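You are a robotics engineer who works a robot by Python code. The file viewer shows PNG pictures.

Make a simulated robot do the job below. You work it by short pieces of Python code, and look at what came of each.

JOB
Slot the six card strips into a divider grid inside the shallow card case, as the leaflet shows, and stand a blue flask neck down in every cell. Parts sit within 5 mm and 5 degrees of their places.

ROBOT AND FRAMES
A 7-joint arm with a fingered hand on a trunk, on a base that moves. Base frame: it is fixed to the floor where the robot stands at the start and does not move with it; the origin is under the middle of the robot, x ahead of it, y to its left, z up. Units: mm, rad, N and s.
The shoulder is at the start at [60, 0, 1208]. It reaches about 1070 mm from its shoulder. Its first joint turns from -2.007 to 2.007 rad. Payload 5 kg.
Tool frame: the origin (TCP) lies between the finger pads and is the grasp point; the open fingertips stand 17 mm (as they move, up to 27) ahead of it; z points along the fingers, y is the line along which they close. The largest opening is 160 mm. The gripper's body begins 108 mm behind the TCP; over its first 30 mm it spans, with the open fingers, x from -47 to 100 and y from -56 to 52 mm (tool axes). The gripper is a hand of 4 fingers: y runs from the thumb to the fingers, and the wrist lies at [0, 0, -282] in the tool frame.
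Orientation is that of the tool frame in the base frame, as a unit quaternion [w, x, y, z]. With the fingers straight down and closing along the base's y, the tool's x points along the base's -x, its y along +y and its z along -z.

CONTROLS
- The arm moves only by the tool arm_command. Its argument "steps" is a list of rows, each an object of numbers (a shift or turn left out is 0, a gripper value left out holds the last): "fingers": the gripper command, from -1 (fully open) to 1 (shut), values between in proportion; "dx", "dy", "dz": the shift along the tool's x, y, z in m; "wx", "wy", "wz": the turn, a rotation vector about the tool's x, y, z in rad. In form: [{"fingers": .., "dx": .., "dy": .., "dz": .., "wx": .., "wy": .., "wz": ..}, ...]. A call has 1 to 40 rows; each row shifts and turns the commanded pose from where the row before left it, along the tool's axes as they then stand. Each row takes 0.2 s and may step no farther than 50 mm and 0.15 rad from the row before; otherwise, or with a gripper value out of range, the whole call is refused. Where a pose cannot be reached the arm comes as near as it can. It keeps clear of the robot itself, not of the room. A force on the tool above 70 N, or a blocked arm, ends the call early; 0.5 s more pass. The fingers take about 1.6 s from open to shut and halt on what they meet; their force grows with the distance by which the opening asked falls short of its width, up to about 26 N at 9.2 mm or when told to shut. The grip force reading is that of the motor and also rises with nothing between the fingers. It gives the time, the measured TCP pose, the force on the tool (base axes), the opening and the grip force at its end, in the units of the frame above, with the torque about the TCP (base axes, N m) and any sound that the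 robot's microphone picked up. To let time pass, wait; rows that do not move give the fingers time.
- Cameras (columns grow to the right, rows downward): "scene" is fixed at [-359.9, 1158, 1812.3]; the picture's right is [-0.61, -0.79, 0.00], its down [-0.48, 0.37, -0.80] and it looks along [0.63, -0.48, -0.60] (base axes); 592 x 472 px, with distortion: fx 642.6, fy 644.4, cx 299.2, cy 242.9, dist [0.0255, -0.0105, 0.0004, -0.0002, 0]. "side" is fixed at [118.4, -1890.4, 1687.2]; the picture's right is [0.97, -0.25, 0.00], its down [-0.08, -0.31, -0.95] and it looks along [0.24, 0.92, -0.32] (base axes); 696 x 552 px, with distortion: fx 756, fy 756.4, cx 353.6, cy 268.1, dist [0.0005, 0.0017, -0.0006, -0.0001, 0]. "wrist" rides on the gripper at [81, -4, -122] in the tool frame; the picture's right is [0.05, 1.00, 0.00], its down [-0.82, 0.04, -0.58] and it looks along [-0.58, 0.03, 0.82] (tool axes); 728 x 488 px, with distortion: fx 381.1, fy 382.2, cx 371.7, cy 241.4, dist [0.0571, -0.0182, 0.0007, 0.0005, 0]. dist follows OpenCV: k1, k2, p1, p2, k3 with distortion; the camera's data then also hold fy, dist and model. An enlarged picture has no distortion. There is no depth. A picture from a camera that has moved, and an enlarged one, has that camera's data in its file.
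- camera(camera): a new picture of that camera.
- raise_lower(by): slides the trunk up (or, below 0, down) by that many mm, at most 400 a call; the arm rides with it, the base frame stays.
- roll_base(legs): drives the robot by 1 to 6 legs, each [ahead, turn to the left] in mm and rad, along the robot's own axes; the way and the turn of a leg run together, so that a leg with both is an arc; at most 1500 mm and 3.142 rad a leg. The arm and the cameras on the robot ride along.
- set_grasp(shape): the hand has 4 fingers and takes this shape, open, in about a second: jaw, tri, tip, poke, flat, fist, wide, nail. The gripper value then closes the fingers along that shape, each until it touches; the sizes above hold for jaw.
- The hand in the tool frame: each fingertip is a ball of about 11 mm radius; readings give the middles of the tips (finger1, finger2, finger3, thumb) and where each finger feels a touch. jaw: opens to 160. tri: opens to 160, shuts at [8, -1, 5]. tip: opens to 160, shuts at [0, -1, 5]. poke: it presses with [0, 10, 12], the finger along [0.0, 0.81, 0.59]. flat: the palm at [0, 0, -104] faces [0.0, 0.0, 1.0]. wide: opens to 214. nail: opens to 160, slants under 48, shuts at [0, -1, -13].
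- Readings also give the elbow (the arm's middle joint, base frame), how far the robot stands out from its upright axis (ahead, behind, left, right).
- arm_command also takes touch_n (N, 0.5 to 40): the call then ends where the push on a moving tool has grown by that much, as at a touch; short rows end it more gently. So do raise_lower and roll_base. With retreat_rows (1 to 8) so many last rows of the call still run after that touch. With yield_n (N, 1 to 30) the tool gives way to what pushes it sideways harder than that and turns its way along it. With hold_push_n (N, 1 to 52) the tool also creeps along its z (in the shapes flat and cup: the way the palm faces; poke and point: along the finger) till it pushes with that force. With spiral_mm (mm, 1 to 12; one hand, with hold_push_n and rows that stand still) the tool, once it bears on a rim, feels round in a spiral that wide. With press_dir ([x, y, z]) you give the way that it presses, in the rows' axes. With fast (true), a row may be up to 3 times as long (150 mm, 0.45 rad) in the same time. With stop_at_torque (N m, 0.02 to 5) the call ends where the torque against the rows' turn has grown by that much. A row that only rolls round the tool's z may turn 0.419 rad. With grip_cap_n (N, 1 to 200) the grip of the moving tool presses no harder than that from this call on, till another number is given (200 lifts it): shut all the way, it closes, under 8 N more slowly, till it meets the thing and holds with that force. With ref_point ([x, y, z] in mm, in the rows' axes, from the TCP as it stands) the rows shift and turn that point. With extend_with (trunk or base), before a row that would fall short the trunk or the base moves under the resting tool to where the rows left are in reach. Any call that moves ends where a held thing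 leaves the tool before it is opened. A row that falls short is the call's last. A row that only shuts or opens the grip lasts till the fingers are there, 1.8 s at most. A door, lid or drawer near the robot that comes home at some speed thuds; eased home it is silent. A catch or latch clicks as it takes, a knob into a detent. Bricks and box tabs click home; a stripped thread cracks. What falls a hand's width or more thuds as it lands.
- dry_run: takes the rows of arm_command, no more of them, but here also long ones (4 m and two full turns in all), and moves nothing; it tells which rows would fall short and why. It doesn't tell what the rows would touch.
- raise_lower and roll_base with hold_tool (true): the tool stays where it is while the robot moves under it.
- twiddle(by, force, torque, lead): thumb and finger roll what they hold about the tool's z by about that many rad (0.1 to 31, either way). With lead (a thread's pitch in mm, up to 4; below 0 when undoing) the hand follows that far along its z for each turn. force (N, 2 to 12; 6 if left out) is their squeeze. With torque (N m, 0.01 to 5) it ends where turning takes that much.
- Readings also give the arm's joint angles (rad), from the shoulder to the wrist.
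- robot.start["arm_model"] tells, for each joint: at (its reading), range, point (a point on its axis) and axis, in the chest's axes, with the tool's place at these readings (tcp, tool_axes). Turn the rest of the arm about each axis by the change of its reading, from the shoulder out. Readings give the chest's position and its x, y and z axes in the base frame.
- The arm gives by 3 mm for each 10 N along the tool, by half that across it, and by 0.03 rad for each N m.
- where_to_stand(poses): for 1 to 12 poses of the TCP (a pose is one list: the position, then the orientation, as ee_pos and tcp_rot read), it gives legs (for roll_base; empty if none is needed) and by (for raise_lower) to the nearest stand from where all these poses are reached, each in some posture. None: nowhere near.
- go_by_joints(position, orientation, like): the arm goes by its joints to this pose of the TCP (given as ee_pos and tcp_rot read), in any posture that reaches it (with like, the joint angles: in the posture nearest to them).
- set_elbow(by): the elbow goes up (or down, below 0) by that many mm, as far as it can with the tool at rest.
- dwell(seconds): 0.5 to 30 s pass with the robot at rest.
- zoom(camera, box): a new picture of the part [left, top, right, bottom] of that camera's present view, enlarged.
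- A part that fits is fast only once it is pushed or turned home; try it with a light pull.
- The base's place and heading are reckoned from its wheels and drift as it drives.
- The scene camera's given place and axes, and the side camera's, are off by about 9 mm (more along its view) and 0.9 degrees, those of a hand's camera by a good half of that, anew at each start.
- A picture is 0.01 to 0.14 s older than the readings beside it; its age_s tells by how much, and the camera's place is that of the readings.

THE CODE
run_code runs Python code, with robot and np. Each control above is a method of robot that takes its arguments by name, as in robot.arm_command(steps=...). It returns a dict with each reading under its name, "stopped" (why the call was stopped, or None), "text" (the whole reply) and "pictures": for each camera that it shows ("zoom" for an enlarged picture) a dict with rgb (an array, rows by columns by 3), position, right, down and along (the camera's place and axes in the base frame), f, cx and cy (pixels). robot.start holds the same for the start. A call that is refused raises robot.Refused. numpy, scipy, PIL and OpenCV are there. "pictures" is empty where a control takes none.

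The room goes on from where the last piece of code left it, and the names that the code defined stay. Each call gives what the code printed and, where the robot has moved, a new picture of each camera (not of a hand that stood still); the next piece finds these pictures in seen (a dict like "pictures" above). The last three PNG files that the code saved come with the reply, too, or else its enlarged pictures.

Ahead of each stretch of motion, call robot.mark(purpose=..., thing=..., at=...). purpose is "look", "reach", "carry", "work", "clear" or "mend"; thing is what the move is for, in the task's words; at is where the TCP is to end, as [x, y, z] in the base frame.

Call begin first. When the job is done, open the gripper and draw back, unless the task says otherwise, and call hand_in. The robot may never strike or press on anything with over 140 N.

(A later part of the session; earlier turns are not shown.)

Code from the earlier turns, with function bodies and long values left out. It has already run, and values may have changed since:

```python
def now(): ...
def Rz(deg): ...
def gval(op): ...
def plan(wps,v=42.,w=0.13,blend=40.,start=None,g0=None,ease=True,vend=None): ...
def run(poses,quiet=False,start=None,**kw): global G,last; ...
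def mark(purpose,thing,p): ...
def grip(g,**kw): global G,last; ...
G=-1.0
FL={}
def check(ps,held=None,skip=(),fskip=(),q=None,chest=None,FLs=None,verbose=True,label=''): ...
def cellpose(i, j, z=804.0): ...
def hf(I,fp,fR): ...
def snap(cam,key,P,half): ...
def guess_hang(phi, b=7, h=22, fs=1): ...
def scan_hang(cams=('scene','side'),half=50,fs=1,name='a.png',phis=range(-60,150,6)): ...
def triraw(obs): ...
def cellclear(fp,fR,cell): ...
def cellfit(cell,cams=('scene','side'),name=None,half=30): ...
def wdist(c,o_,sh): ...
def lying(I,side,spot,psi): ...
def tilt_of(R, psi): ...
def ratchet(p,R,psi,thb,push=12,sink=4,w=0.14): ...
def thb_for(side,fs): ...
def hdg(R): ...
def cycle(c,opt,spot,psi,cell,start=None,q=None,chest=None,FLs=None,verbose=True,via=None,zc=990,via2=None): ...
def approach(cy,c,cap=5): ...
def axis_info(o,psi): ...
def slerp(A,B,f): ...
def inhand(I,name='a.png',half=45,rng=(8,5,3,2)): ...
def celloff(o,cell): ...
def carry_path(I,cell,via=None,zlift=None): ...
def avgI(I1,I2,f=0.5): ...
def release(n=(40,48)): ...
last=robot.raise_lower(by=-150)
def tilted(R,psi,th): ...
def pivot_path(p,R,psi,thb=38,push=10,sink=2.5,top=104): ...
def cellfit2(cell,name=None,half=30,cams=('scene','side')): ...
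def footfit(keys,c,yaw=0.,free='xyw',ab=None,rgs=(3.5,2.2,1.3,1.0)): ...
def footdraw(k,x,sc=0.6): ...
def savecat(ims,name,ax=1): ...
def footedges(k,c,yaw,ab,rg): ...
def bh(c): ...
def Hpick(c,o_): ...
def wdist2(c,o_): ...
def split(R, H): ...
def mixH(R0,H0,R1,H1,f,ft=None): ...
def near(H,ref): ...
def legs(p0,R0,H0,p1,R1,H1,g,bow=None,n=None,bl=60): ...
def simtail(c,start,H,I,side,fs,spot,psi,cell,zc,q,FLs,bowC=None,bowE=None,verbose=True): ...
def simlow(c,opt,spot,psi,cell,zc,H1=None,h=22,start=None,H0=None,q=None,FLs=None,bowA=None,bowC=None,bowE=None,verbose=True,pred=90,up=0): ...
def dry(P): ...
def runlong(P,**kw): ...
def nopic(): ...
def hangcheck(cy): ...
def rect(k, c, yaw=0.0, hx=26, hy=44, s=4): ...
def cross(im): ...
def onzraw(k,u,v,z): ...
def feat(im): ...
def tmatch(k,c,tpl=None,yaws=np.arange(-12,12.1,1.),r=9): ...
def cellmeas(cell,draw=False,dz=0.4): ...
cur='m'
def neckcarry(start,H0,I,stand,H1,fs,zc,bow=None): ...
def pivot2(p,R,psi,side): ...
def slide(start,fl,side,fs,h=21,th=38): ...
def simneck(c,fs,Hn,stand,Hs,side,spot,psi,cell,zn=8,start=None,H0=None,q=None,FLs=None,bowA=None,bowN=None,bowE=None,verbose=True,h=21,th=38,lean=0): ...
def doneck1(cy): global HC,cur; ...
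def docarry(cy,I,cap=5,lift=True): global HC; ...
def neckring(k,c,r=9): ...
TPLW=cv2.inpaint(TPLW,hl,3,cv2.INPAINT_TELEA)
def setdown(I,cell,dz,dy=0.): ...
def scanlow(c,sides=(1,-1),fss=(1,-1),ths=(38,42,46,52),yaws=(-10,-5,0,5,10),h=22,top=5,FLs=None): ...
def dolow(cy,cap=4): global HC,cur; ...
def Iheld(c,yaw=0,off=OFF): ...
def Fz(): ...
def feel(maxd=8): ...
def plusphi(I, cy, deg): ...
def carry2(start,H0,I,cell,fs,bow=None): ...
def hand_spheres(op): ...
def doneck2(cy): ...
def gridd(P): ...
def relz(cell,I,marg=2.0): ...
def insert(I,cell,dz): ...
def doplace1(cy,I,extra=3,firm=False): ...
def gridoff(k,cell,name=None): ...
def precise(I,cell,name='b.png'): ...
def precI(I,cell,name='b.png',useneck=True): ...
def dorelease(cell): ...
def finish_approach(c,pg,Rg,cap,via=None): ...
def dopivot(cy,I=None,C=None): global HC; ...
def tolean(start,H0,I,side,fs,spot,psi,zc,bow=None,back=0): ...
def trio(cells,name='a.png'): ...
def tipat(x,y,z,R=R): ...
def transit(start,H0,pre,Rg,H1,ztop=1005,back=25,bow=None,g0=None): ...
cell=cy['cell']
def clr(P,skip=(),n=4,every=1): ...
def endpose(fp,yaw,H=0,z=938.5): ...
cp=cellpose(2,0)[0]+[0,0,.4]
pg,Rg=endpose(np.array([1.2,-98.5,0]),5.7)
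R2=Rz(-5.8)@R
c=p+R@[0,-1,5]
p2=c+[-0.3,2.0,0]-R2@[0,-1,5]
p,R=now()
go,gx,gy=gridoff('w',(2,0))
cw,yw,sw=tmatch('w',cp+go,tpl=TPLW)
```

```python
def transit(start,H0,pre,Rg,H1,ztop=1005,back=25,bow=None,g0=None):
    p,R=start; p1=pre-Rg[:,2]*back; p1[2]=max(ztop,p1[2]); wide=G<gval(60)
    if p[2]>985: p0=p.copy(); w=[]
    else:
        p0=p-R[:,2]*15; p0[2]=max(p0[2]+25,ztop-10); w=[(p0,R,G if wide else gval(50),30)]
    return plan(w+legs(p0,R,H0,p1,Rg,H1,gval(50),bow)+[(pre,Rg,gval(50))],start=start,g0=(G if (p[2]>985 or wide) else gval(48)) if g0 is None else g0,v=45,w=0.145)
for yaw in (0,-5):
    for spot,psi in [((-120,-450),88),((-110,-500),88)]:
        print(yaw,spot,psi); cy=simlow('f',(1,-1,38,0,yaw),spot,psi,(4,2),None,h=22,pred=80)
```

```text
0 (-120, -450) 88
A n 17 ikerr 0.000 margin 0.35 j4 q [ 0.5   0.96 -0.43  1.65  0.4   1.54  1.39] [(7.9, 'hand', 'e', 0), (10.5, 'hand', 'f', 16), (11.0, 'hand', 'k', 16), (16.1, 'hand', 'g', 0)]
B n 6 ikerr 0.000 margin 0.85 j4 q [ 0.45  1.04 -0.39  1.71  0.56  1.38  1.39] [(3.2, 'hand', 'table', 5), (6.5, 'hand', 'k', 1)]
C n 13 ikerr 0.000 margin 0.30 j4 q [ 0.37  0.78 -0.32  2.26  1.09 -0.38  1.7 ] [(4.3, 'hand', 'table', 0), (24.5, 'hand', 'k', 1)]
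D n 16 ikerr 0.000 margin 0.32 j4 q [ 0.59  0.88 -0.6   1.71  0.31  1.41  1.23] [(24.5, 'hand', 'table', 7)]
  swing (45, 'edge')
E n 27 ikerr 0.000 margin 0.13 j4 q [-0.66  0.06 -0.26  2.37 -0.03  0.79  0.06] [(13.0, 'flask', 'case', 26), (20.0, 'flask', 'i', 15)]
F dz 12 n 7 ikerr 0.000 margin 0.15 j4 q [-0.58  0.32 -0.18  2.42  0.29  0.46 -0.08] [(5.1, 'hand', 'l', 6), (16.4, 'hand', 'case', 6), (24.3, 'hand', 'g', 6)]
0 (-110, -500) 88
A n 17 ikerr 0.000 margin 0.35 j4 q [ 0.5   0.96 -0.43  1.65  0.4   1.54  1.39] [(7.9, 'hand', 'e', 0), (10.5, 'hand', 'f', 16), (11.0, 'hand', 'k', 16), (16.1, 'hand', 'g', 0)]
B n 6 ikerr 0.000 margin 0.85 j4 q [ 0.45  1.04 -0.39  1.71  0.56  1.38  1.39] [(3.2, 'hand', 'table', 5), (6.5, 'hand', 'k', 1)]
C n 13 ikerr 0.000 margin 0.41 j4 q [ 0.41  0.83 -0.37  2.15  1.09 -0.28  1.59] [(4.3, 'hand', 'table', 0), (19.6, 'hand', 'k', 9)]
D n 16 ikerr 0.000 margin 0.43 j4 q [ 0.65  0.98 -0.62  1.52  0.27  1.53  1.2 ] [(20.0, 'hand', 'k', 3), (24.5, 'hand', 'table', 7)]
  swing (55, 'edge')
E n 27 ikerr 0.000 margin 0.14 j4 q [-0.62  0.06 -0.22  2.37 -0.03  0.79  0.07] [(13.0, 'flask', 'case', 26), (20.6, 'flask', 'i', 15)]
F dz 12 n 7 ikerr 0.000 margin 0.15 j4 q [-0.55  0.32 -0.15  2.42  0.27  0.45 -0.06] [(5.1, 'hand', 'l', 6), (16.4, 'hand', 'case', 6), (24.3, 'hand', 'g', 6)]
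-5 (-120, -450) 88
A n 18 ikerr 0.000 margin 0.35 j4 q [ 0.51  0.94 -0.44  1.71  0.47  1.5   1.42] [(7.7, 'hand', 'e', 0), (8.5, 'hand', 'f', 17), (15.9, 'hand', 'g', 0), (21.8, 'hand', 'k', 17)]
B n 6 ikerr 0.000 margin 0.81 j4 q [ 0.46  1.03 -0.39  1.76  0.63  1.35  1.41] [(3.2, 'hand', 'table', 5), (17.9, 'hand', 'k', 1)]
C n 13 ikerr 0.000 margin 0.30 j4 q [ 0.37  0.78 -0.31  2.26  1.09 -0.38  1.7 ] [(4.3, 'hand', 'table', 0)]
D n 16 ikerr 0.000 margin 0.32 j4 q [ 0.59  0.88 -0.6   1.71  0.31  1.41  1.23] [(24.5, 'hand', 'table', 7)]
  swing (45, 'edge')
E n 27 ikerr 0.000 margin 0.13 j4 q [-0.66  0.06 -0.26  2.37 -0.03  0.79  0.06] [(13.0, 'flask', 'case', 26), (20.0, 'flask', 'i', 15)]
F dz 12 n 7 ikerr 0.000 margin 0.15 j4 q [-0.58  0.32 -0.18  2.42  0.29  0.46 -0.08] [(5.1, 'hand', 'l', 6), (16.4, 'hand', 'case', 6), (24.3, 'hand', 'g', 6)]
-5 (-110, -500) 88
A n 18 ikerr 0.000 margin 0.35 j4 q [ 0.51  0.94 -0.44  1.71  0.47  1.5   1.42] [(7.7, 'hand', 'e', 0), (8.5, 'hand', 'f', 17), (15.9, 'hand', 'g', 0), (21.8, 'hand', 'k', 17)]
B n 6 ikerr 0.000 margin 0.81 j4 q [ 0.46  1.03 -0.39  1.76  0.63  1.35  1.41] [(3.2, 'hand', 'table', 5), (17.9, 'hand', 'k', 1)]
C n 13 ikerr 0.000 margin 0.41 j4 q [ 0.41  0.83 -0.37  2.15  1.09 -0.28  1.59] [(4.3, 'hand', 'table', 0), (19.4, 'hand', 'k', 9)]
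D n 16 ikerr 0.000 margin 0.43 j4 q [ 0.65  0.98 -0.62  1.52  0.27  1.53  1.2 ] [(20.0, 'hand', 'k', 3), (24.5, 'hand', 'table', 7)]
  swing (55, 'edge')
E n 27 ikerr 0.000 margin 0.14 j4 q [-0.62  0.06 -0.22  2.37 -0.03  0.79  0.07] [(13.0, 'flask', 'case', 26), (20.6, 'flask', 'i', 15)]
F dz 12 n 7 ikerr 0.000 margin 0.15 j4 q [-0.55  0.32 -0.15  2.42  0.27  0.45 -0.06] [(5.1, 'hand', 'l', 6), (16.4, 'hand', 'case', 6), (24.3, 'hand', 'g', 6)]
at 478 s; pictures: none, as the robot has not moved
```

```python
cy=simlow('f',(1,-1,38,0,-3),(-120,-480),88,(4,2),None,h=22,pred=80); cy['purpose']='carry'
dolow(cy)
```

```text
A n 18 ikerr 0.000 margin 0.35 j4 q [ 0.51  0.95 -0.43  1.68  0.44  1.51  1.4 ] [(7.6, 'hand', 'e', 0), (9.2, 'hand', 'f', 17), (15.8, 'hand', 'g', 0), (16.8, 'hand', 'k', 17)]
B n 6 ikerr 0.000 margin 0.83 j4 q [ 0.45  1.03 -0.39  1.74  0.6   1.36  1.4 ] [(3.2, 'hand', 'table', 5), (13.1, 'hand', 'k', 1)]
C n 13 ikerr 0.000 margin 0.35 j4 q [ 0.44  0.79 -0.31  2.21  1.09 -0.35  1.63] [(4.3, 'hand', 'table', 0)]
D n 16 ikerr 0.000 margin 0.37 j4 q [ 0.62  0.94 -0.63  1.61  0.3   1.48  1.2 ] [(24.5, 'hand', 'table', 7)]
  swing (45, 'edge')
E n 27 ikerr 0.000 margin 0.13 j4 q [-0.66  0.06 -0.26  2.37 -0.03  0.79  0.06] [(13.0, 'flask', 'case', 26), (20.1, 'flask', 'i', 15)]
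F dz 12 n 7 ikerr 0.000 margin 0.15 j4 q [-0.58  0.32 -0.18  2.42  0.29  0.46 -0.08] [(5.1, 'hand', 'l', 6), (16.4, 'hand', 'case', 6), (24.3, 'hand', 'g', 6)]
pos [  -6.3 -307.4  886.9] op 49.9 grip 0.0 F [-0.2 -0.8 -0.3] err [ 1.6 -0.9 -2.2] rot [ 0.3 -0.3  0.3] q [ 0.52  0.95 -0.42  1.68  0.43  1.51  1.41]
flask [   2.6 -243.   800.1] moved [1. 8. 0.] [ 0.   0.  -0.1] {'n': {'w': 38}, 'med': 0.93, 'grow': -0.01}
wrist offset [1. 8. 0.] in tool [-6.3  0.1  5. ] {'n': {'w': 38}, 'med': 0.93, 'grow': -0.01}
pos [  -1.2 -254.1  826. ] op 47.5 grip 0.0 F [ 0.3  0.3 -1. ] err [ 0.   0.1 -0. ] rot [-0.1  0.2 -0.3] q [ 0.45  1.02 -0.38  1.75  0.61  1.35  1.41]
pos [  -1.3 -254.5  826.2] op 27.9 grip 4.2 F [-0.7 -1.3 -0.1] q [ 0.45  1.02 -0.38  1.75  0.61  1.35  1.41] touch: [None, [-0.9, 17.7, 7.2], None, [-0.7, -16.6, 4.0]]
pinch [ 4.3 -0.2 22.1]
at 485 s; pictures: scene, wrist, side, 764_zoom.png
```

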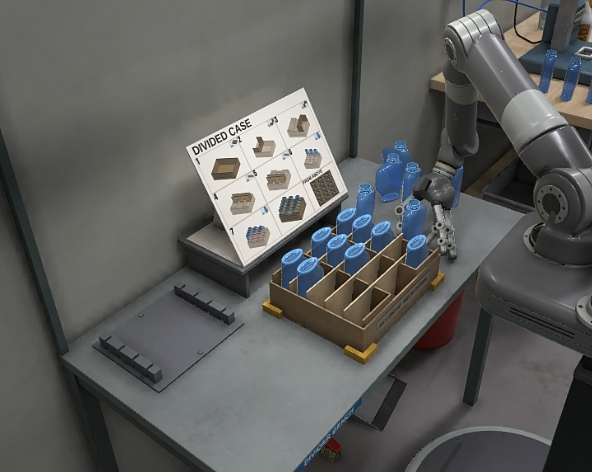

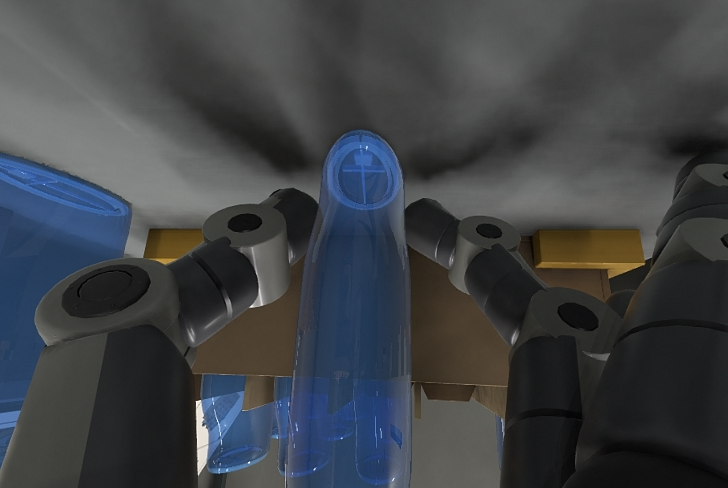

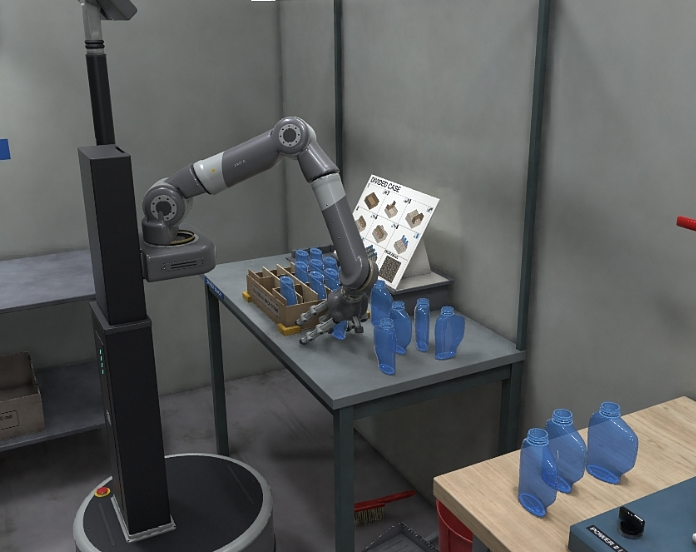

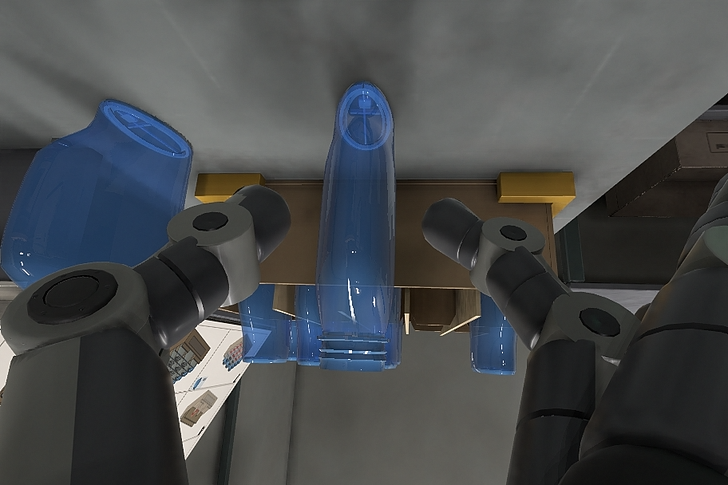

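```python
I=dopivot(cy,Iheld(cur,-3))
```

```text
n 13 ikerr 0.000 margin 0.35 j4 q [ 0.43  0.79 -0.32  2.21  1.07 -0.35  1.65] [(14.7, 'hand', 'table', 0)]
pos [-121.3 -476.7  846.5] op 27.5 grip 4.0 F [-0.1 -0.4 -0.5] err [0.6 0.4 2.5] rot [0.  0.  0.3] q [ 0.4   0.8  -0.35  2.21  1.04 -0.33  1.69] touch: [None, [-0.7, 17.9, 6.7], None, [0.2, -16.3, 3.7]]
pos [-121.5 -478.   842.7] op 27.4 grip 4.1 F [ 0.5  0.3 -0.1] err [-0.1 -1.3  4.2] rot [-0.  -0.  -0.2] q [ 0.41  0.81 -0.34  2.21  1.03 -0.34  1.7 ] STOPPED: stopped in row 6: the force on the tool changed by as much as was asked; the commanded pose now lies on the ro touch: [None, [-1.2, 16.9, 7.2], None, [0.4, -15.8, 4.6]]
pos [-121.1 -463.7  908.8] op 28.3 grip 1.7 F [-0.5 -0.4 -0.8] err [-0.1  1.1 -1.8] rot [-0.1 -0.1 -0.1] q [ 0.68  0.91 -0.55  1.61  0.26  1.44  1.25] touch: [None, [0.6, 18.7, 5.5], None, [0.5, -16.0, 4.9]]
flask [-123.4 -477.3  920. ] moved [-3.5  4.7  4.8] [-5.6 -3.2  1.4] {'n': {'sc_': 85, 'si_': 75}, 'med': 0.31, 'grow': -0.02}
guess 20 phi 14.6 out-of-plane -1.6 yaw 3.4 pinch [ 2.3  3.2 22.2]
flask tilt 141.7 hand tilt 23.9 phi 14.4 oop -0.9 yaw 2.6 pinch [ 2.3  2.4 21.9] low 800.1
at 494 s; pictures: scene, wrist, side, a.png
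```

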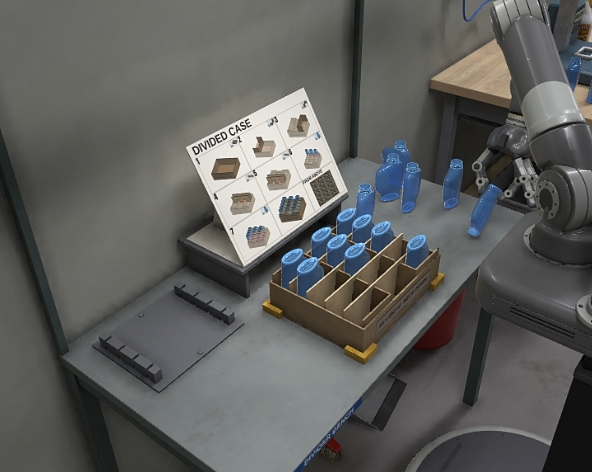

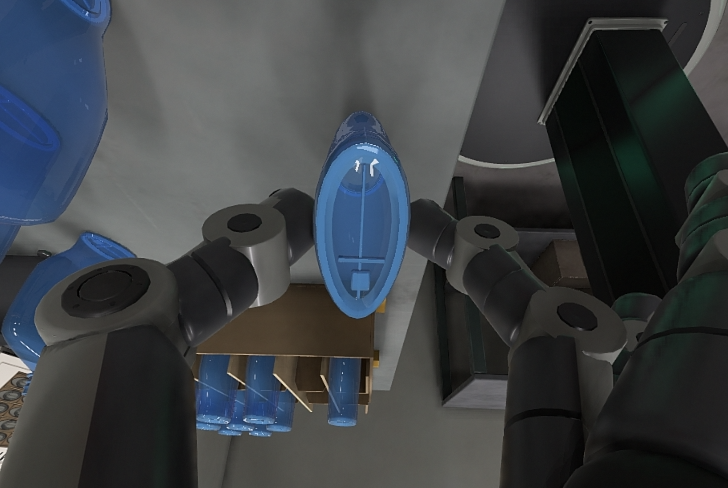

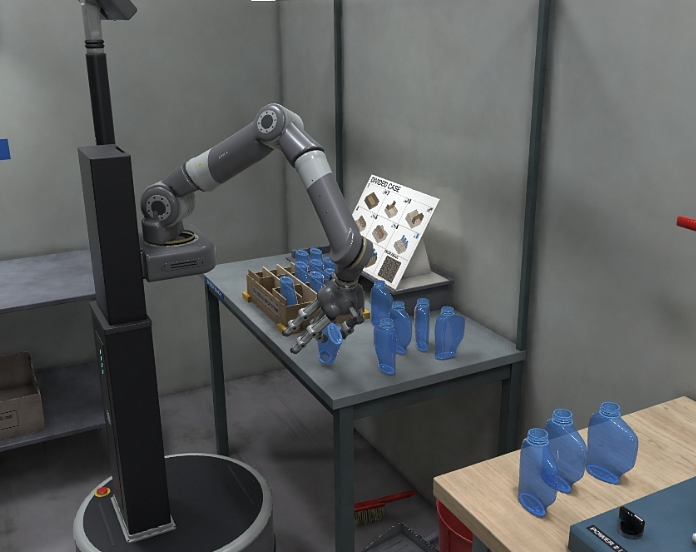

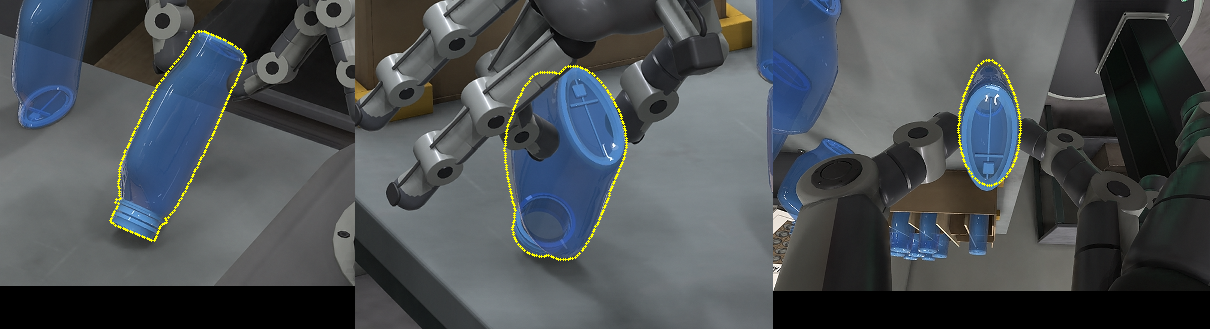

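```python
cell=cy['cell']; I=doplace1(cy,I,extra=0,firm=True)
```

```text
pos [-121.  -463.6  908.7] op 27.4 grip 3.2 F [ 0.4  0.5 -1. ] q [ 0.68  0.91 -0.55  1.61  0.26  1.44  1.25] touch: [None, [-0.5, 17.9, 6.0], None, [-0.1, -15.7, 4.5]]
 n 28 ikerr 0.000 margin 0.04 j2 q [-0.74  0.02 -0.43  2.44  0.23  0.72 -0.16] [(13.0, 'flask', 'case', 27), (20.1, 'flask', 'i', 16)]
pos [-100.7  115.4 1040.5] op 27.4 grip 3.0 F [ 0.7  0.2 -0.5] err [-1.1  0.1  0.5] rot [-0.1  0.4  0. ] q [-0.65  0.03 -0.34  2.43  0.23  0.73 -0.16] touch: [None, [0.2, 17.8, 6.7], None, [0.0, -16.2, 4.7]]
foot [  2.4  -0.1 112.8] neck [ -4.5  -0.7 113. ] rot [-0.3  2.8 -3.2] {'n': {'sc_': 91, 'si_': 97}, 'med': 0.36, 'grow': -1.82}
foot [  0.8  -0.2 112.8] neck [ -3.4  -1.2 112.9] rot [-0.5  1.7 -3.1] {'n': {'sc_': 92, 'si_': 95, 'w': 52}, 'med': 0.53, 'grow': -1.54}
release at -0.5
z 112.8 scene foot [-0.7  0.6] -2.0 0.73 | grid [-1.6  0. ] 42.5 0.1 wrist foot [2.  0.5] -3.0 0.64 neck [-2.7 -1.2] 13
  used foot [  0.9   0.5 112.8] neck [ -4.4  -1.1 112.9] rot [-0.7  2.2 -2.7]  pinch [ 2.7  3.6 21.4]
 n 8 ikerr 0.000 margin 0.06 j4 q [-0.52  0.29 -0.22  2.5   0.82  0.43 -0.68] [(-2.5, 'flask', 'brk', 7), (15.5, 'hand', 'l', 7), (17.5, 'flask', 'table', 7), (18.5, 'hand', 'case', 7)]
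cell clearance 2.3
Traceback (most recent call last):
  File "code210", line 1, in <module>
    cell=cy['cell']; I=doplace1(cy,I,extra=0,firm=True)
                       ~~~~~~~~^^^^^^^^^^^^^^^^^^^^^^^^
  File "code175", line 19, in doplace1
    dz=relz(cell,I); insert(I,cell,dz+14); I=precI(I,cell); print('release height',relz(cell,I)); return I
                     ~~~~~~^^^^^^^^^^^^^^
  File "code175", line 13, in insert
    q,e,m,cl=check(F,held=I+(36,),skip=(cur,),fskip=('case',)); cc=min(min(cellclear(p_+R_@I[0],R_@I[1],cell)) for p_,R_,g in F); print('cell clearance',cc); assert cc>0.5 and cl>0
                                                                                                                                                                     ^^^^^^^^^^^^^^^
AssertionError
at 500 s; pictures: scene, wrist, side, a.png
```

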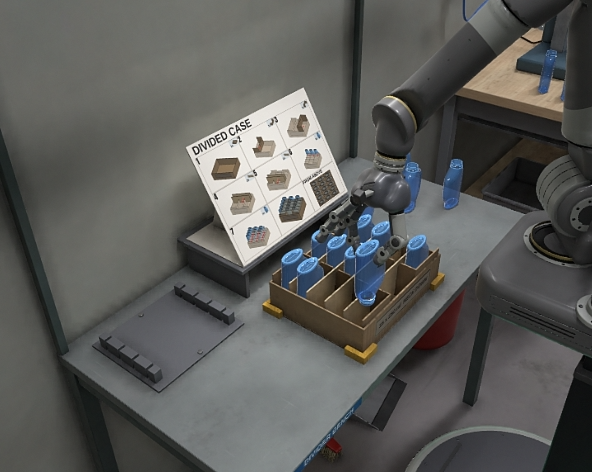

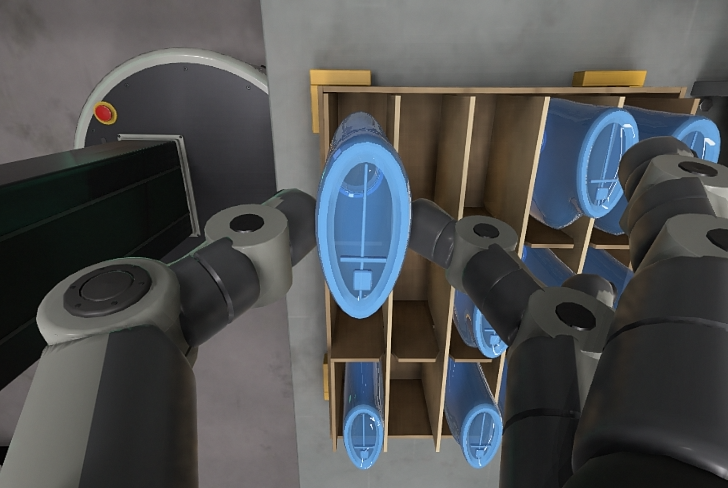

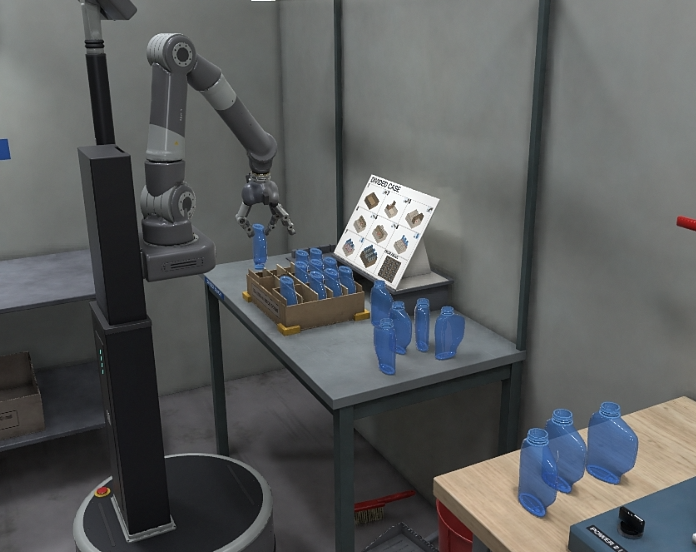

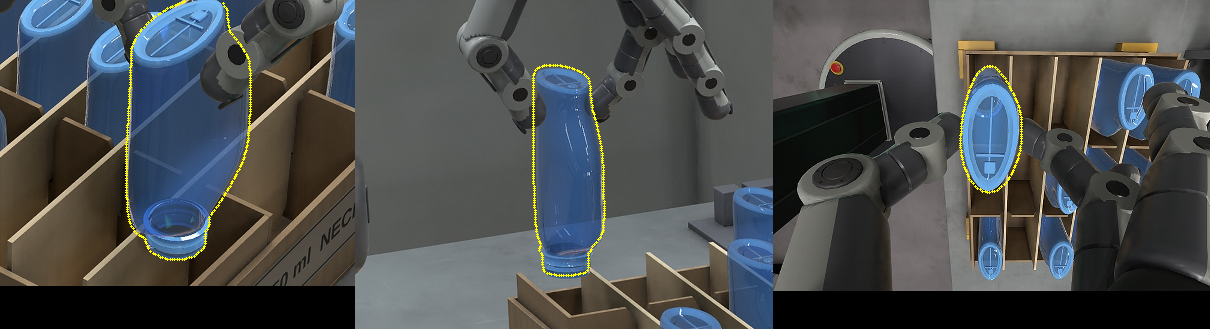

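```python
def insert(I,cell,dz):
    cp,cR=cellpose(*cell); pf,Rf=hf(I,cp+[0,0,dz],cR)
    F=plan([(hf(I,cp+[0,0,95],cR)[0],Rf,1.0,8),(pf,Rf,1.0)],v=18,w=0.09,vend=3.)
    q,e,m,cl=check(F,held=I+(36,),skip=(cur,),fskip=('case','brk')); cc=min(min(cellclear(p_+R_@I[0],R_@I[1],cell)) for p_,R_,g in F); print('cell clearance',cc); assert cc>0.5 and cl>0
    assert dry(F+[hf(I,cp+[0,0,relz(cell,I)],cR)+(1.0,)])
    run(F); assert not last['stopped']
insert(I,cell,13.5); I=precI(I,cell); print(relz(cell,I))
```

```text
n 8 ikerr 0.000 margin 0.08 j4 q [-0.53  0.3  -0.23  2.48  0.75  0.45 -0.56] [(10.6, 'hand', 'l', 7), (15.7, 'hand', 'case', 7), (17.5, 'flask', 'table', 7), (21.9, 'hand', 'g', 7)]
cell clearance 2.3
pos [-97.1 116.  941.4] op 28.2 grip 3.0 F [ 0.5 -0.3  0.1] err [2.5 0.7 0.9] rot [ 0.4  0.1 -0.1] q [-0.56  0.3  -0.26  2.48  0.77  0.47 -0.59] touch: [None, [0.5, 18.3, 6.3], None, [0.2, -15.7, 4.5]]
z 14.4 scene foot [ 1.5 -0.7] -2.0 0.78 | grid [-1.4  1.6] 58.2 16.3 wrist foot [ 4.4 -2.2] -3.0 0.69 neck [ 1.7 -2.6] 14
  used foot [ 3.2 -1.4 14.4] neck [ 1.1 -1.5 14.4] rot [-0.1  0.9 -2.7]  pinch [ 0.3  2.8 21.9]
-0.5
at 502 s; pictures: scene, wrist, side, b.png
```

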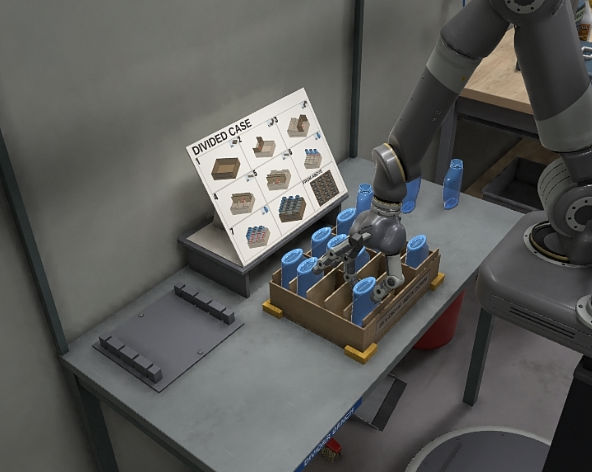

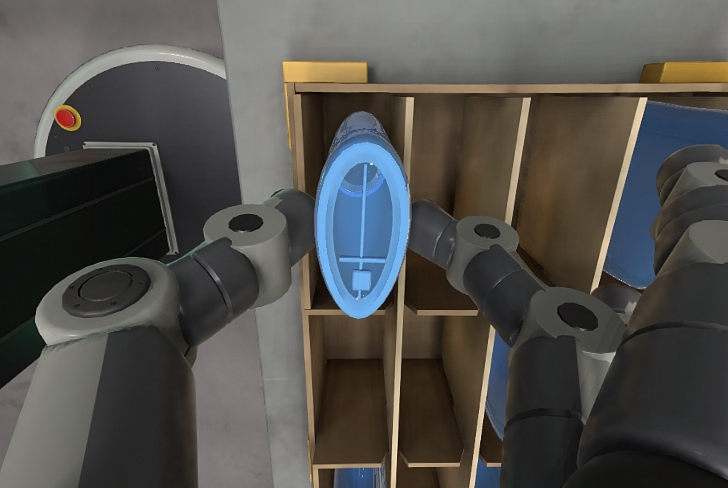

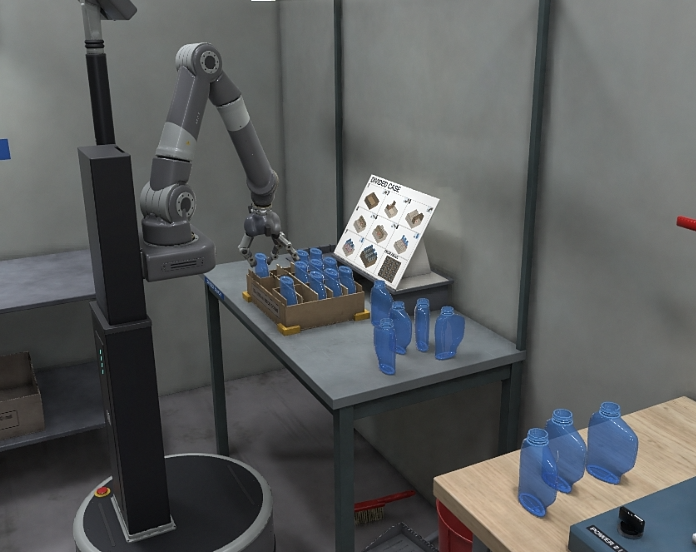

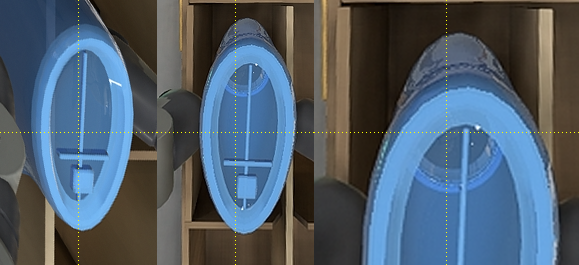

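```python
pf,Rf=hf(I,cellpose(*cell)[0]+[0,0,-.3],cellpose(*cell)[1]); clr([(pf,Rf,gval(36)),(pf,Rf,gval(48))])
assert dry([(pf,Rf,1.0)])
setdown(I,cell,-0.3); dorelease(cell)
```

```text
[-99.9 117.4 926.7] 36 [(6.1, 'grid'), (7.9, 'l'), (23.2, 'g'), (41.3, 'j')]
[-99.9 117.4 926.7] 48 [(7.8, 'grid'), (7.9, 'l'), (23.2, 'g'), (41.3, 'j')]
pos [-100.3  115.2  926. ] op 28.8 grip 3.6 F [ 0.3 -0.1  3.2] err [-0.3 -2.2 -0.7] rot [ 0.  -0.2 -0.2] q [-0.5   0.34 -0.2   2.49  0.89  0.41 -0.73] touch: [None, [-0.2, 18.1, 6.4], None, [-0.4, -15.8, 5.4]]
pos [-100.2  115.4  926.2] op 47.1 grip 0.1 F [0.4 0.7 0.7] err [0.1 0.2 0.2] rot [0. 0. 0.] q [-0.5   0.34 -0.2   2.49  0.88  0.42 -0.72]
cell (4, 2) off [-1. -1.] yaw 0.0 score 0.81
   wrist [ 1.  -1.7] 0.0 0.70 neck [ 0.3 -1.3] 14 grid [-3.6  1.6] 73.7 21.3
at 506 s; pictures: scene, wrist, side, a.png
```

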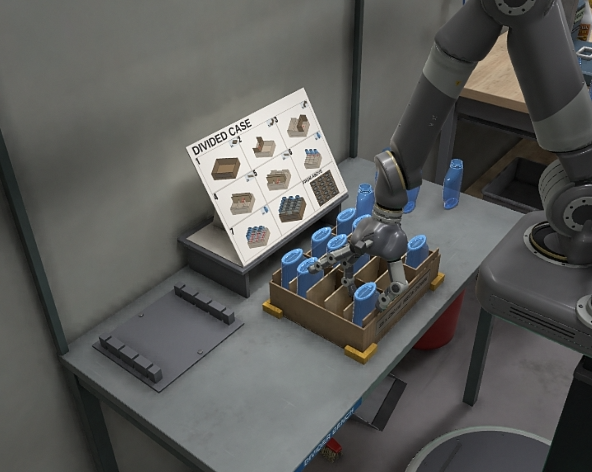

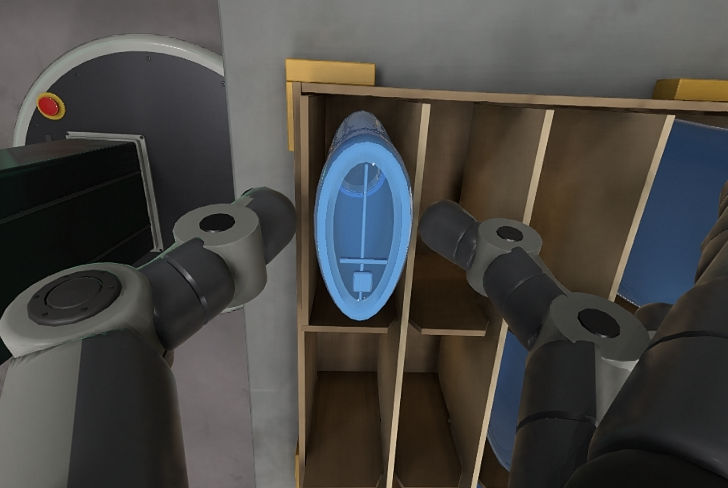

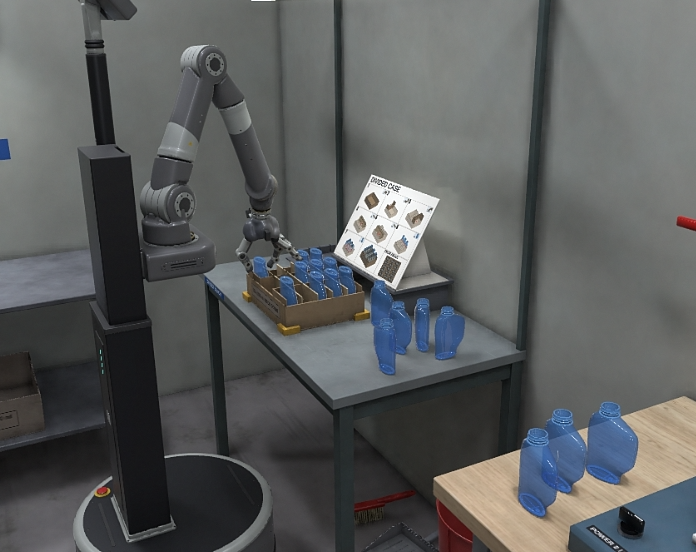

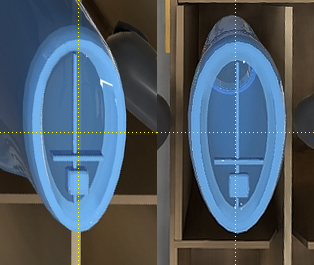

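```python
for c in 'ckabd':
    print('--',c); scanlow(c,top=5,yaws=(-15,-10,-5,0,3,5,10,15))
F_=dict(FL); F_.pop('k'); print('without k')
for c in 'cab': scanlow(c,top=3,FLs=F_,yaws=(-15,-10,-5,0,3,5,10,15))
F_.pop('c'); print('without k,c')
for c in 'abd': scanlow(c,top=3,FLs=F_,yaws=(-15,-10,-5,0,3,5,10,15))
```

```text
-- c
c 0.5 b (-1, -1, 38, 0, 0) -83 554
c 1.2 k (-1, -1, 38, 0, 3) -80 546
c -2.3 k (-1, -1, 38, 0, 5) -78 541
c -5.4 b (-1, -1, 38, 0, -5) -88 567
c -10.1 b (-1, 1, 38, 0, 5) 102 545
-- k
k 60.8 c (-1, 1, 38, 0, -15) -103 763
k 17.6 a (-1, -1, 38, 0, -15) 77 766
k 7.2 c (1, 1, 38, 0, 15) -73 495
k 4.2 c (1, 1, 38, 0, 10) -78 504
k -0.4 c (1, 1, 38, 0, 5) -83 514
-- a
a -9.0 b (-1, -1, 38, 0, 15) 16 695
a -11.5 b (-1, -1, 42, 0, -5) -4 640
a -13.9 b (-1, -1, 42, 0, 0) 1 651
a -14.2 b (-1, -1, 38, 0, 0) 1 658
a -10.7 k (-1, -1, 52, 0, 15) 16 689
-- b
b -11.8 c (1, 1, 38, 0, 10) -101 673
b -11.1 c (1, 1, 38, 0, 15) -96 658
b -14.3 c (-1, -1, 38, 0, -10) 59 743
b -14.2 a (-1, 1, 38, 0, -15) 234 724
b -14.5 c (-1, -1, 38, 0, -15) 54 727
-- d
d -12.1 c (1, -1, 38, 0, -15) -95 680
d -16.4 b (1, -1, 38, 0, 3) -77 729
d -14.9 b (1, -1, 38, 0, -10) -90 695
d -15.7 leaf (1, 1, 38, 0, -15) 85 683
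d -18.4 b (1, -1, 38, 0, 5) -75 734
without k
c 11.6 b (-1, -1, 38, 0, 10) -73 530
c 15.4 b (-1, -1, 38, 0, 15) -68 519
c 6.8 b (-1, -1, 38, 0, 5) -78 541
a -10.5 b (-1, 1, 38, 0, 3) 184 662
a -11.2 b (-1, -1, 52, 0, 5) 6 656
a -9.0 b (-1, -1, 38, 0, 15) 16 695
b -11.8 c (1, 1, 38, 0, 10) -101 673
b -11.1 c (1, 1, 38, 0, 15) -96 658
b -14.3 c (-1, -1, 38, 0, -10) 59 743
without k,c
a -2.5 b (-1, -1, 52, 0, 15) 16 689
a -3.3 b (-1, -1, 46, 0, 15) 16 690
a -6.2 b (-1, -1, 52, 0, 10) 11 672
b 0.9 leaf (1, 1, 38, 0, 15) -96 658
b -4.9 leaf (1, 1, 38, 0, 10) -101 673
b -12.1 a (-1, -1, 38, 0, -10) 59 743
d 0.8 b (1, -1, 38, 0, -15) -95 680
d -16.4 b (1, -1, 38, 0, 3) -77 729
d -14.9 b (1, -1, 38, 0, -10) -90 695
at 506 s; pictures: none, as the robot has not moved
```

```python
cy=simneck('k',1,-88,(-122,-520),-90,-1,(-124,-528),90,(4,1),zn=10,th=42,h=21,bowA=(20,0,10))
print([ (p_.round(0).tolist()) for p_,R_,g in cy['A']]); print(dry(cy['A']))
```

```text
A n 25 ikerr 0.000 margin 0.05 j4 q [ 0.18  1.04 -1.05  1.5   0.56  1.38  1.3 ] [(3.8, 'hand', 'f', 0), (14.2, 'hand', 'l', 0), (19.9, 'hand', 'case', 0), (21.1, 'hand', 'k', 24)]
B n 3 ikerr 0.000 margin 1.06 j4 q [ 0.2   1.09 -1.02  1.5   0.61  1.33  1.3 ] []
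N n 9 ikerr 0.000 margin 0.77 j4 q [ 0.26  0.97 -1.05  1.79  0.67  1.19  1.1 ] []
S n 11 ikerr 0.000 margin 0.71 j6 q [ 0.88  1.44 -0.65  0.9   0.12  2.14  0.91] [(9.5, 'hand', 'table', 10)]
  own flask [np.float64(4.8), np.float64(4.6), np.float64(4.5), np.float64(4.9), np.float64(5.8), np.float64(6.7), np.float64(4.5), np.float64(3.2), np.float64(3.4), np.float64(3.1)]
C n 12 ikerr 0.000 margin 0.54 j4 q [ 0.15  1.08 -0.9   2.02  1.42  0.53  0.92] [(20.0, 'hand', 'table', 0)]
D n 15 ikerr 0.000 margin 0.57 j4 q [ 0.61  1.09 -0.8   1.43  0.33  1.7   1.02] [(18.9, 'hand', 'table', 6)]
  swing (39, 'edge')
E n 19 ikerr 0.000 margin 0.14 j4 q [-1.64  0.98 -1.75  2.42  0.56  1.39  2.03] [(13.0, 'flask', 'case', 18), (23.9, 'flask', 'i', 13)]
F dz -0 n 7 ikerr 0.000 margin 0.09 j4 q [-1.48  1.1  -1.41  2.48  0.98  1.21  1.94] [(4.8, 'hand', 'case', 6)]
[[-100.0, 114.0, 941.0], [-100.0, 109.0, 970.0], [-93.0, 81.0, 982.0], [-85.0, 52.0, 983.0], [-78.0, 24.0, 985.0], [-70.0, -5.0, 987.0], [-63.0, -33.0, 989.0], [-55.0, -62.0, 990.0], [-49.0, -90.0, 992.0], [-43.0, -119.0, 993.0], [-38.0, -148.0, 993.0], [-33.0, -176.0, 994.0], [-27.0, -205.0, 994.0], [-22.0, -233.0, 994.0], [-17.0, -262.0, 995.0], [-13.0, -290.0, 995.0], [-9.0, -319.0, 995.0], [-6.0, -347.0, 994.0], [-4.0, -376.0, 994.0], [-1.0, -404.0, 993.0], [1.0, -433.0, 992.0], [4.0, -461.0, 991.0], [7.0, -490.0, 991.0], [8.0, -509.0, 986.0], [9.0, -512.0, 972.0]]
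True
at 506 s; pictures: scene, wrist, side
```

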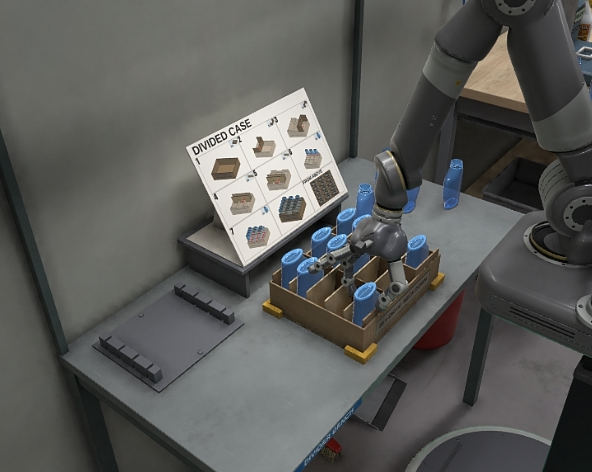

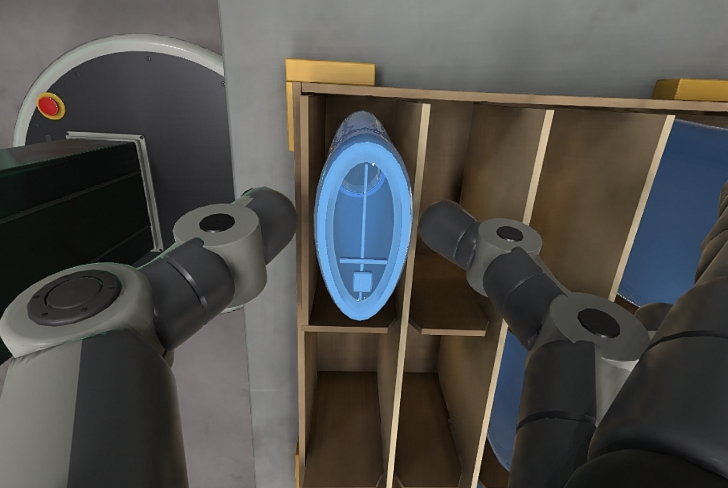

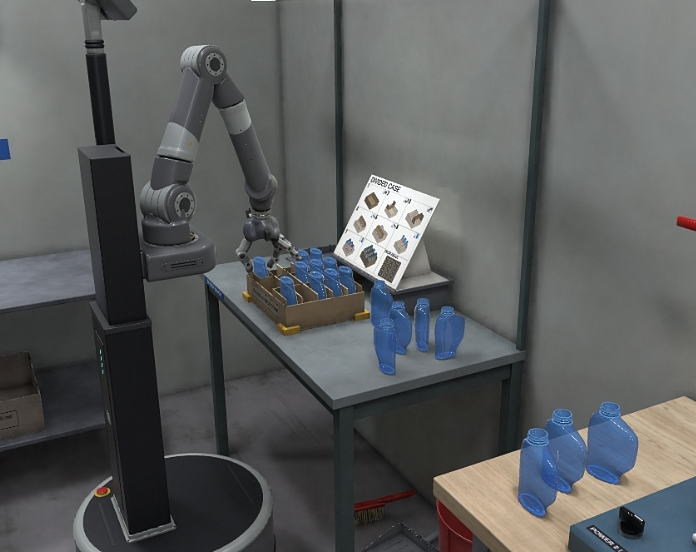

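```python
for bow in [(70,0,15),(110,0,20)]:
    cy=simneck('k',1,-88,(-122,-520),-90,-1,(-124,-528),90,(4,1),zn=10,th=42,h=21,bowA=bow)
nopic()
```

```text
A n 25 ikerr 0.000 margin 0.07 j4 q [ 0.18  1.06 -1.07  1.5   0.57  1.4   1.29] [(3.8, 'hand', 'f', 0), (14.2, 'hand', 'l', 0), (19.9, 'hand', 'case', 0), (21.1, 'hand', 'k', 24)]
B n 3 ikerr 0.000 margin 1.06 j4 q [ 0.19  1.1  -1.05  1.5   0.63  1.35  1.29] []
N n 9 ikerr 0.000 margin 0.77 j4 q [ 0.25  0.99 -1.07  1.79  0.69  1.21  1.08] []
S n 11 ikerr 0.000 margin 0.70 j6 q [ 0.87  1.45 -0.66  0.9   0.13  2.15  0.9 ] [(9.5, 'hand', 'table', 10)]
  own flask [np.float64(4.8), np.float64(4.6), np.float64(4.5), np.float64(4.9), np.float64(5.8), np.float64(6.7), np.float64(4.5), np.float64(3.2), np.float64(3.4), np.float64(3.1)]
C n 12 ikerr 0.000 margin 0.54 j4 q [ 0.13  1.11 -0.93  2.02  1.43  0.57  0.91] [(20.0, 'hand', 'table', 0)]
D n 15 ikerr 0.000 margin 0.57 j4 q [ 0.6   1.1  -0.82  1.43  0.34  1.71  1.  ] [(18.9, 'hand', 'table', 6)]
  swing (39, 'edge')
E n 19 ikerr 0.000 margin 0.14 j4 q [-1.63  1.02 -1.76  2.42  0.57  1.43  1.99] [(13.0, 'flask', 'case', 18), (23.9, 'flask', 'i', 13)]
F dz -0 n 7 ikerr 0.000 margin 0.09 j4 q [-1.49  1.15 -1.43  2.48  0.98  1.27  1.9 ] [(4.8, 'hand', 'case', 6)]
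A n 25 ikerr 0.000 margin 0.07 j4 q [ 0.17  1.06 -1.09  1.5   0.58  1.41  1.28] [(3.8, 'hand', 'f', 0), (14.2, 'hand', 'l', 0), (19.9, 'hand', 'case', 0), (21.1, 'hand', 'k', 24)]
B n 3 ikerr 0.000 margin 1.06 j4 q [ 0.18  1.11 -1.06  1.5   0.64  1.36  1.28] []
N n 9 ikerr 0.000 margin 0.77 j4 q [ 0.24  1.   -1.08  1.79  0.7   1.23  1.07] []
S n 11 ikerr 0.000 margin 0.70 j6 q [ 0.87  1.45 -0.67  0.9   0.13  2.16  0.9 ] [(9.5, 'hand', 'table', 10)]
  own flask [np.float64(4.8), np.float64(4.6), np.float64(4.5), np.float64(4.9), np.float64(5.8), np.float64(6.7), np.float64(4.5), np.float64(3.2), np.float64(3.4), np.float64(3.1)]
C n 12 ikerr 0.000 margin 0.54 j4 q [ 0.12  1.12 -0.95  2.02  1.44  0.6   0.9 ] [(20.0, 'hand', 'table', 0)]
D n 15 ikerr 0.000 margin 0.57 j4 q [ 0.59  1.11 -0.83  1.43  0.34  1.72  1.  ] [(18.9, 'hand', 'table', 6)]
  swing (39, 'edge')
E n 19 ikerr 0.000 margin 0.14 j4 q [-1.62  1.05 -1.77  2.42  0.58  1.46  1.97] [(13.0, 'flask', 'case', 18), (23.9, 'flask', 'i', 13)]
F dz -0 n 7 ikerr 0.000 margin 0.09 j4 q [-1.5   1.18 -1.44  2.48  0.99  1.3   1.89] [(4.8, 'hand', 'case', 6)]
at 506 s; pictures: a.png
```

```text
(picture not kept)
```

```python
cy=simneck('k',1,-88,(-122,-520),-90,-1,(-124,-528),90,(4,1),zn=10,th=42,h=21,bowA=(25,0,15),verbose=False)
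doneck1(cy)
```

```text
pos [  11.  -510.1  975.1] op 48.5 grip 0.1 F [-0.1 -0.6  0. ] err [2.5 1.5 3.5] rot [-0.2  0.   0.2] q [ 0.19  1.02 -1.02  1.5   0.53  1.36  1.33]
neck [  11.1 -504.7  940.1] off [0.5 6.8] (0.18, 72) free z [  11.1 -504.6  939.9]
shift [-3.8 -0.3  0.1]
pos [   7.1 -507.8  939.4] op 44.4 grip 0.0 F [ 0.3 -0.4 -0.7] err [-1.6  0.   0.9] rot [-0.1 -0.1 -0.1] q [ 0.19  1.07 -1.01  1.52  0.61  1.31  1.32]
pos [   7.9 -508.4  938.2] op 27.7 grip 5.4 F [ 0.1 -0.1  0.3] q [ 0.19  1.07 -1.01  1.52  0.61  1.31  1.32] touch: [None, [0.4, 16.3, 5.2], None, [1.0, -16.0, 3.7]]
 n 9 ikerr 0.000 margin 0.77 j4 q [ 0.26  0.96 -1.03  1.79  0.66  1.18  1.12] []
pos [-122.7 -521.   937.8] op 27.7 grip 5.3 F [ 0.1 -0.6  0.8] err [-0.9 -1.   0.1] rot [-0.1  0.2  0.2] q [ 0.27  0.95 -1.03  1.8   0.66  1.17  1.13] touch: [None, [0.3, 15.9, 6.1], None, [0.2, -15.8, 3.3]]
fixed [ 6.2 -3.1  0.6] [-0.8 -1.8 -6.2] {'n': {'sc_': 49, 'si_': 135}, 'med': 0.24, 'grow': 0.04} all [ 5.1 -5.6  1.1] [-2.1 -1.4 -5.9]
at 516 s; pictures: scene, wrist, side, a.png
```

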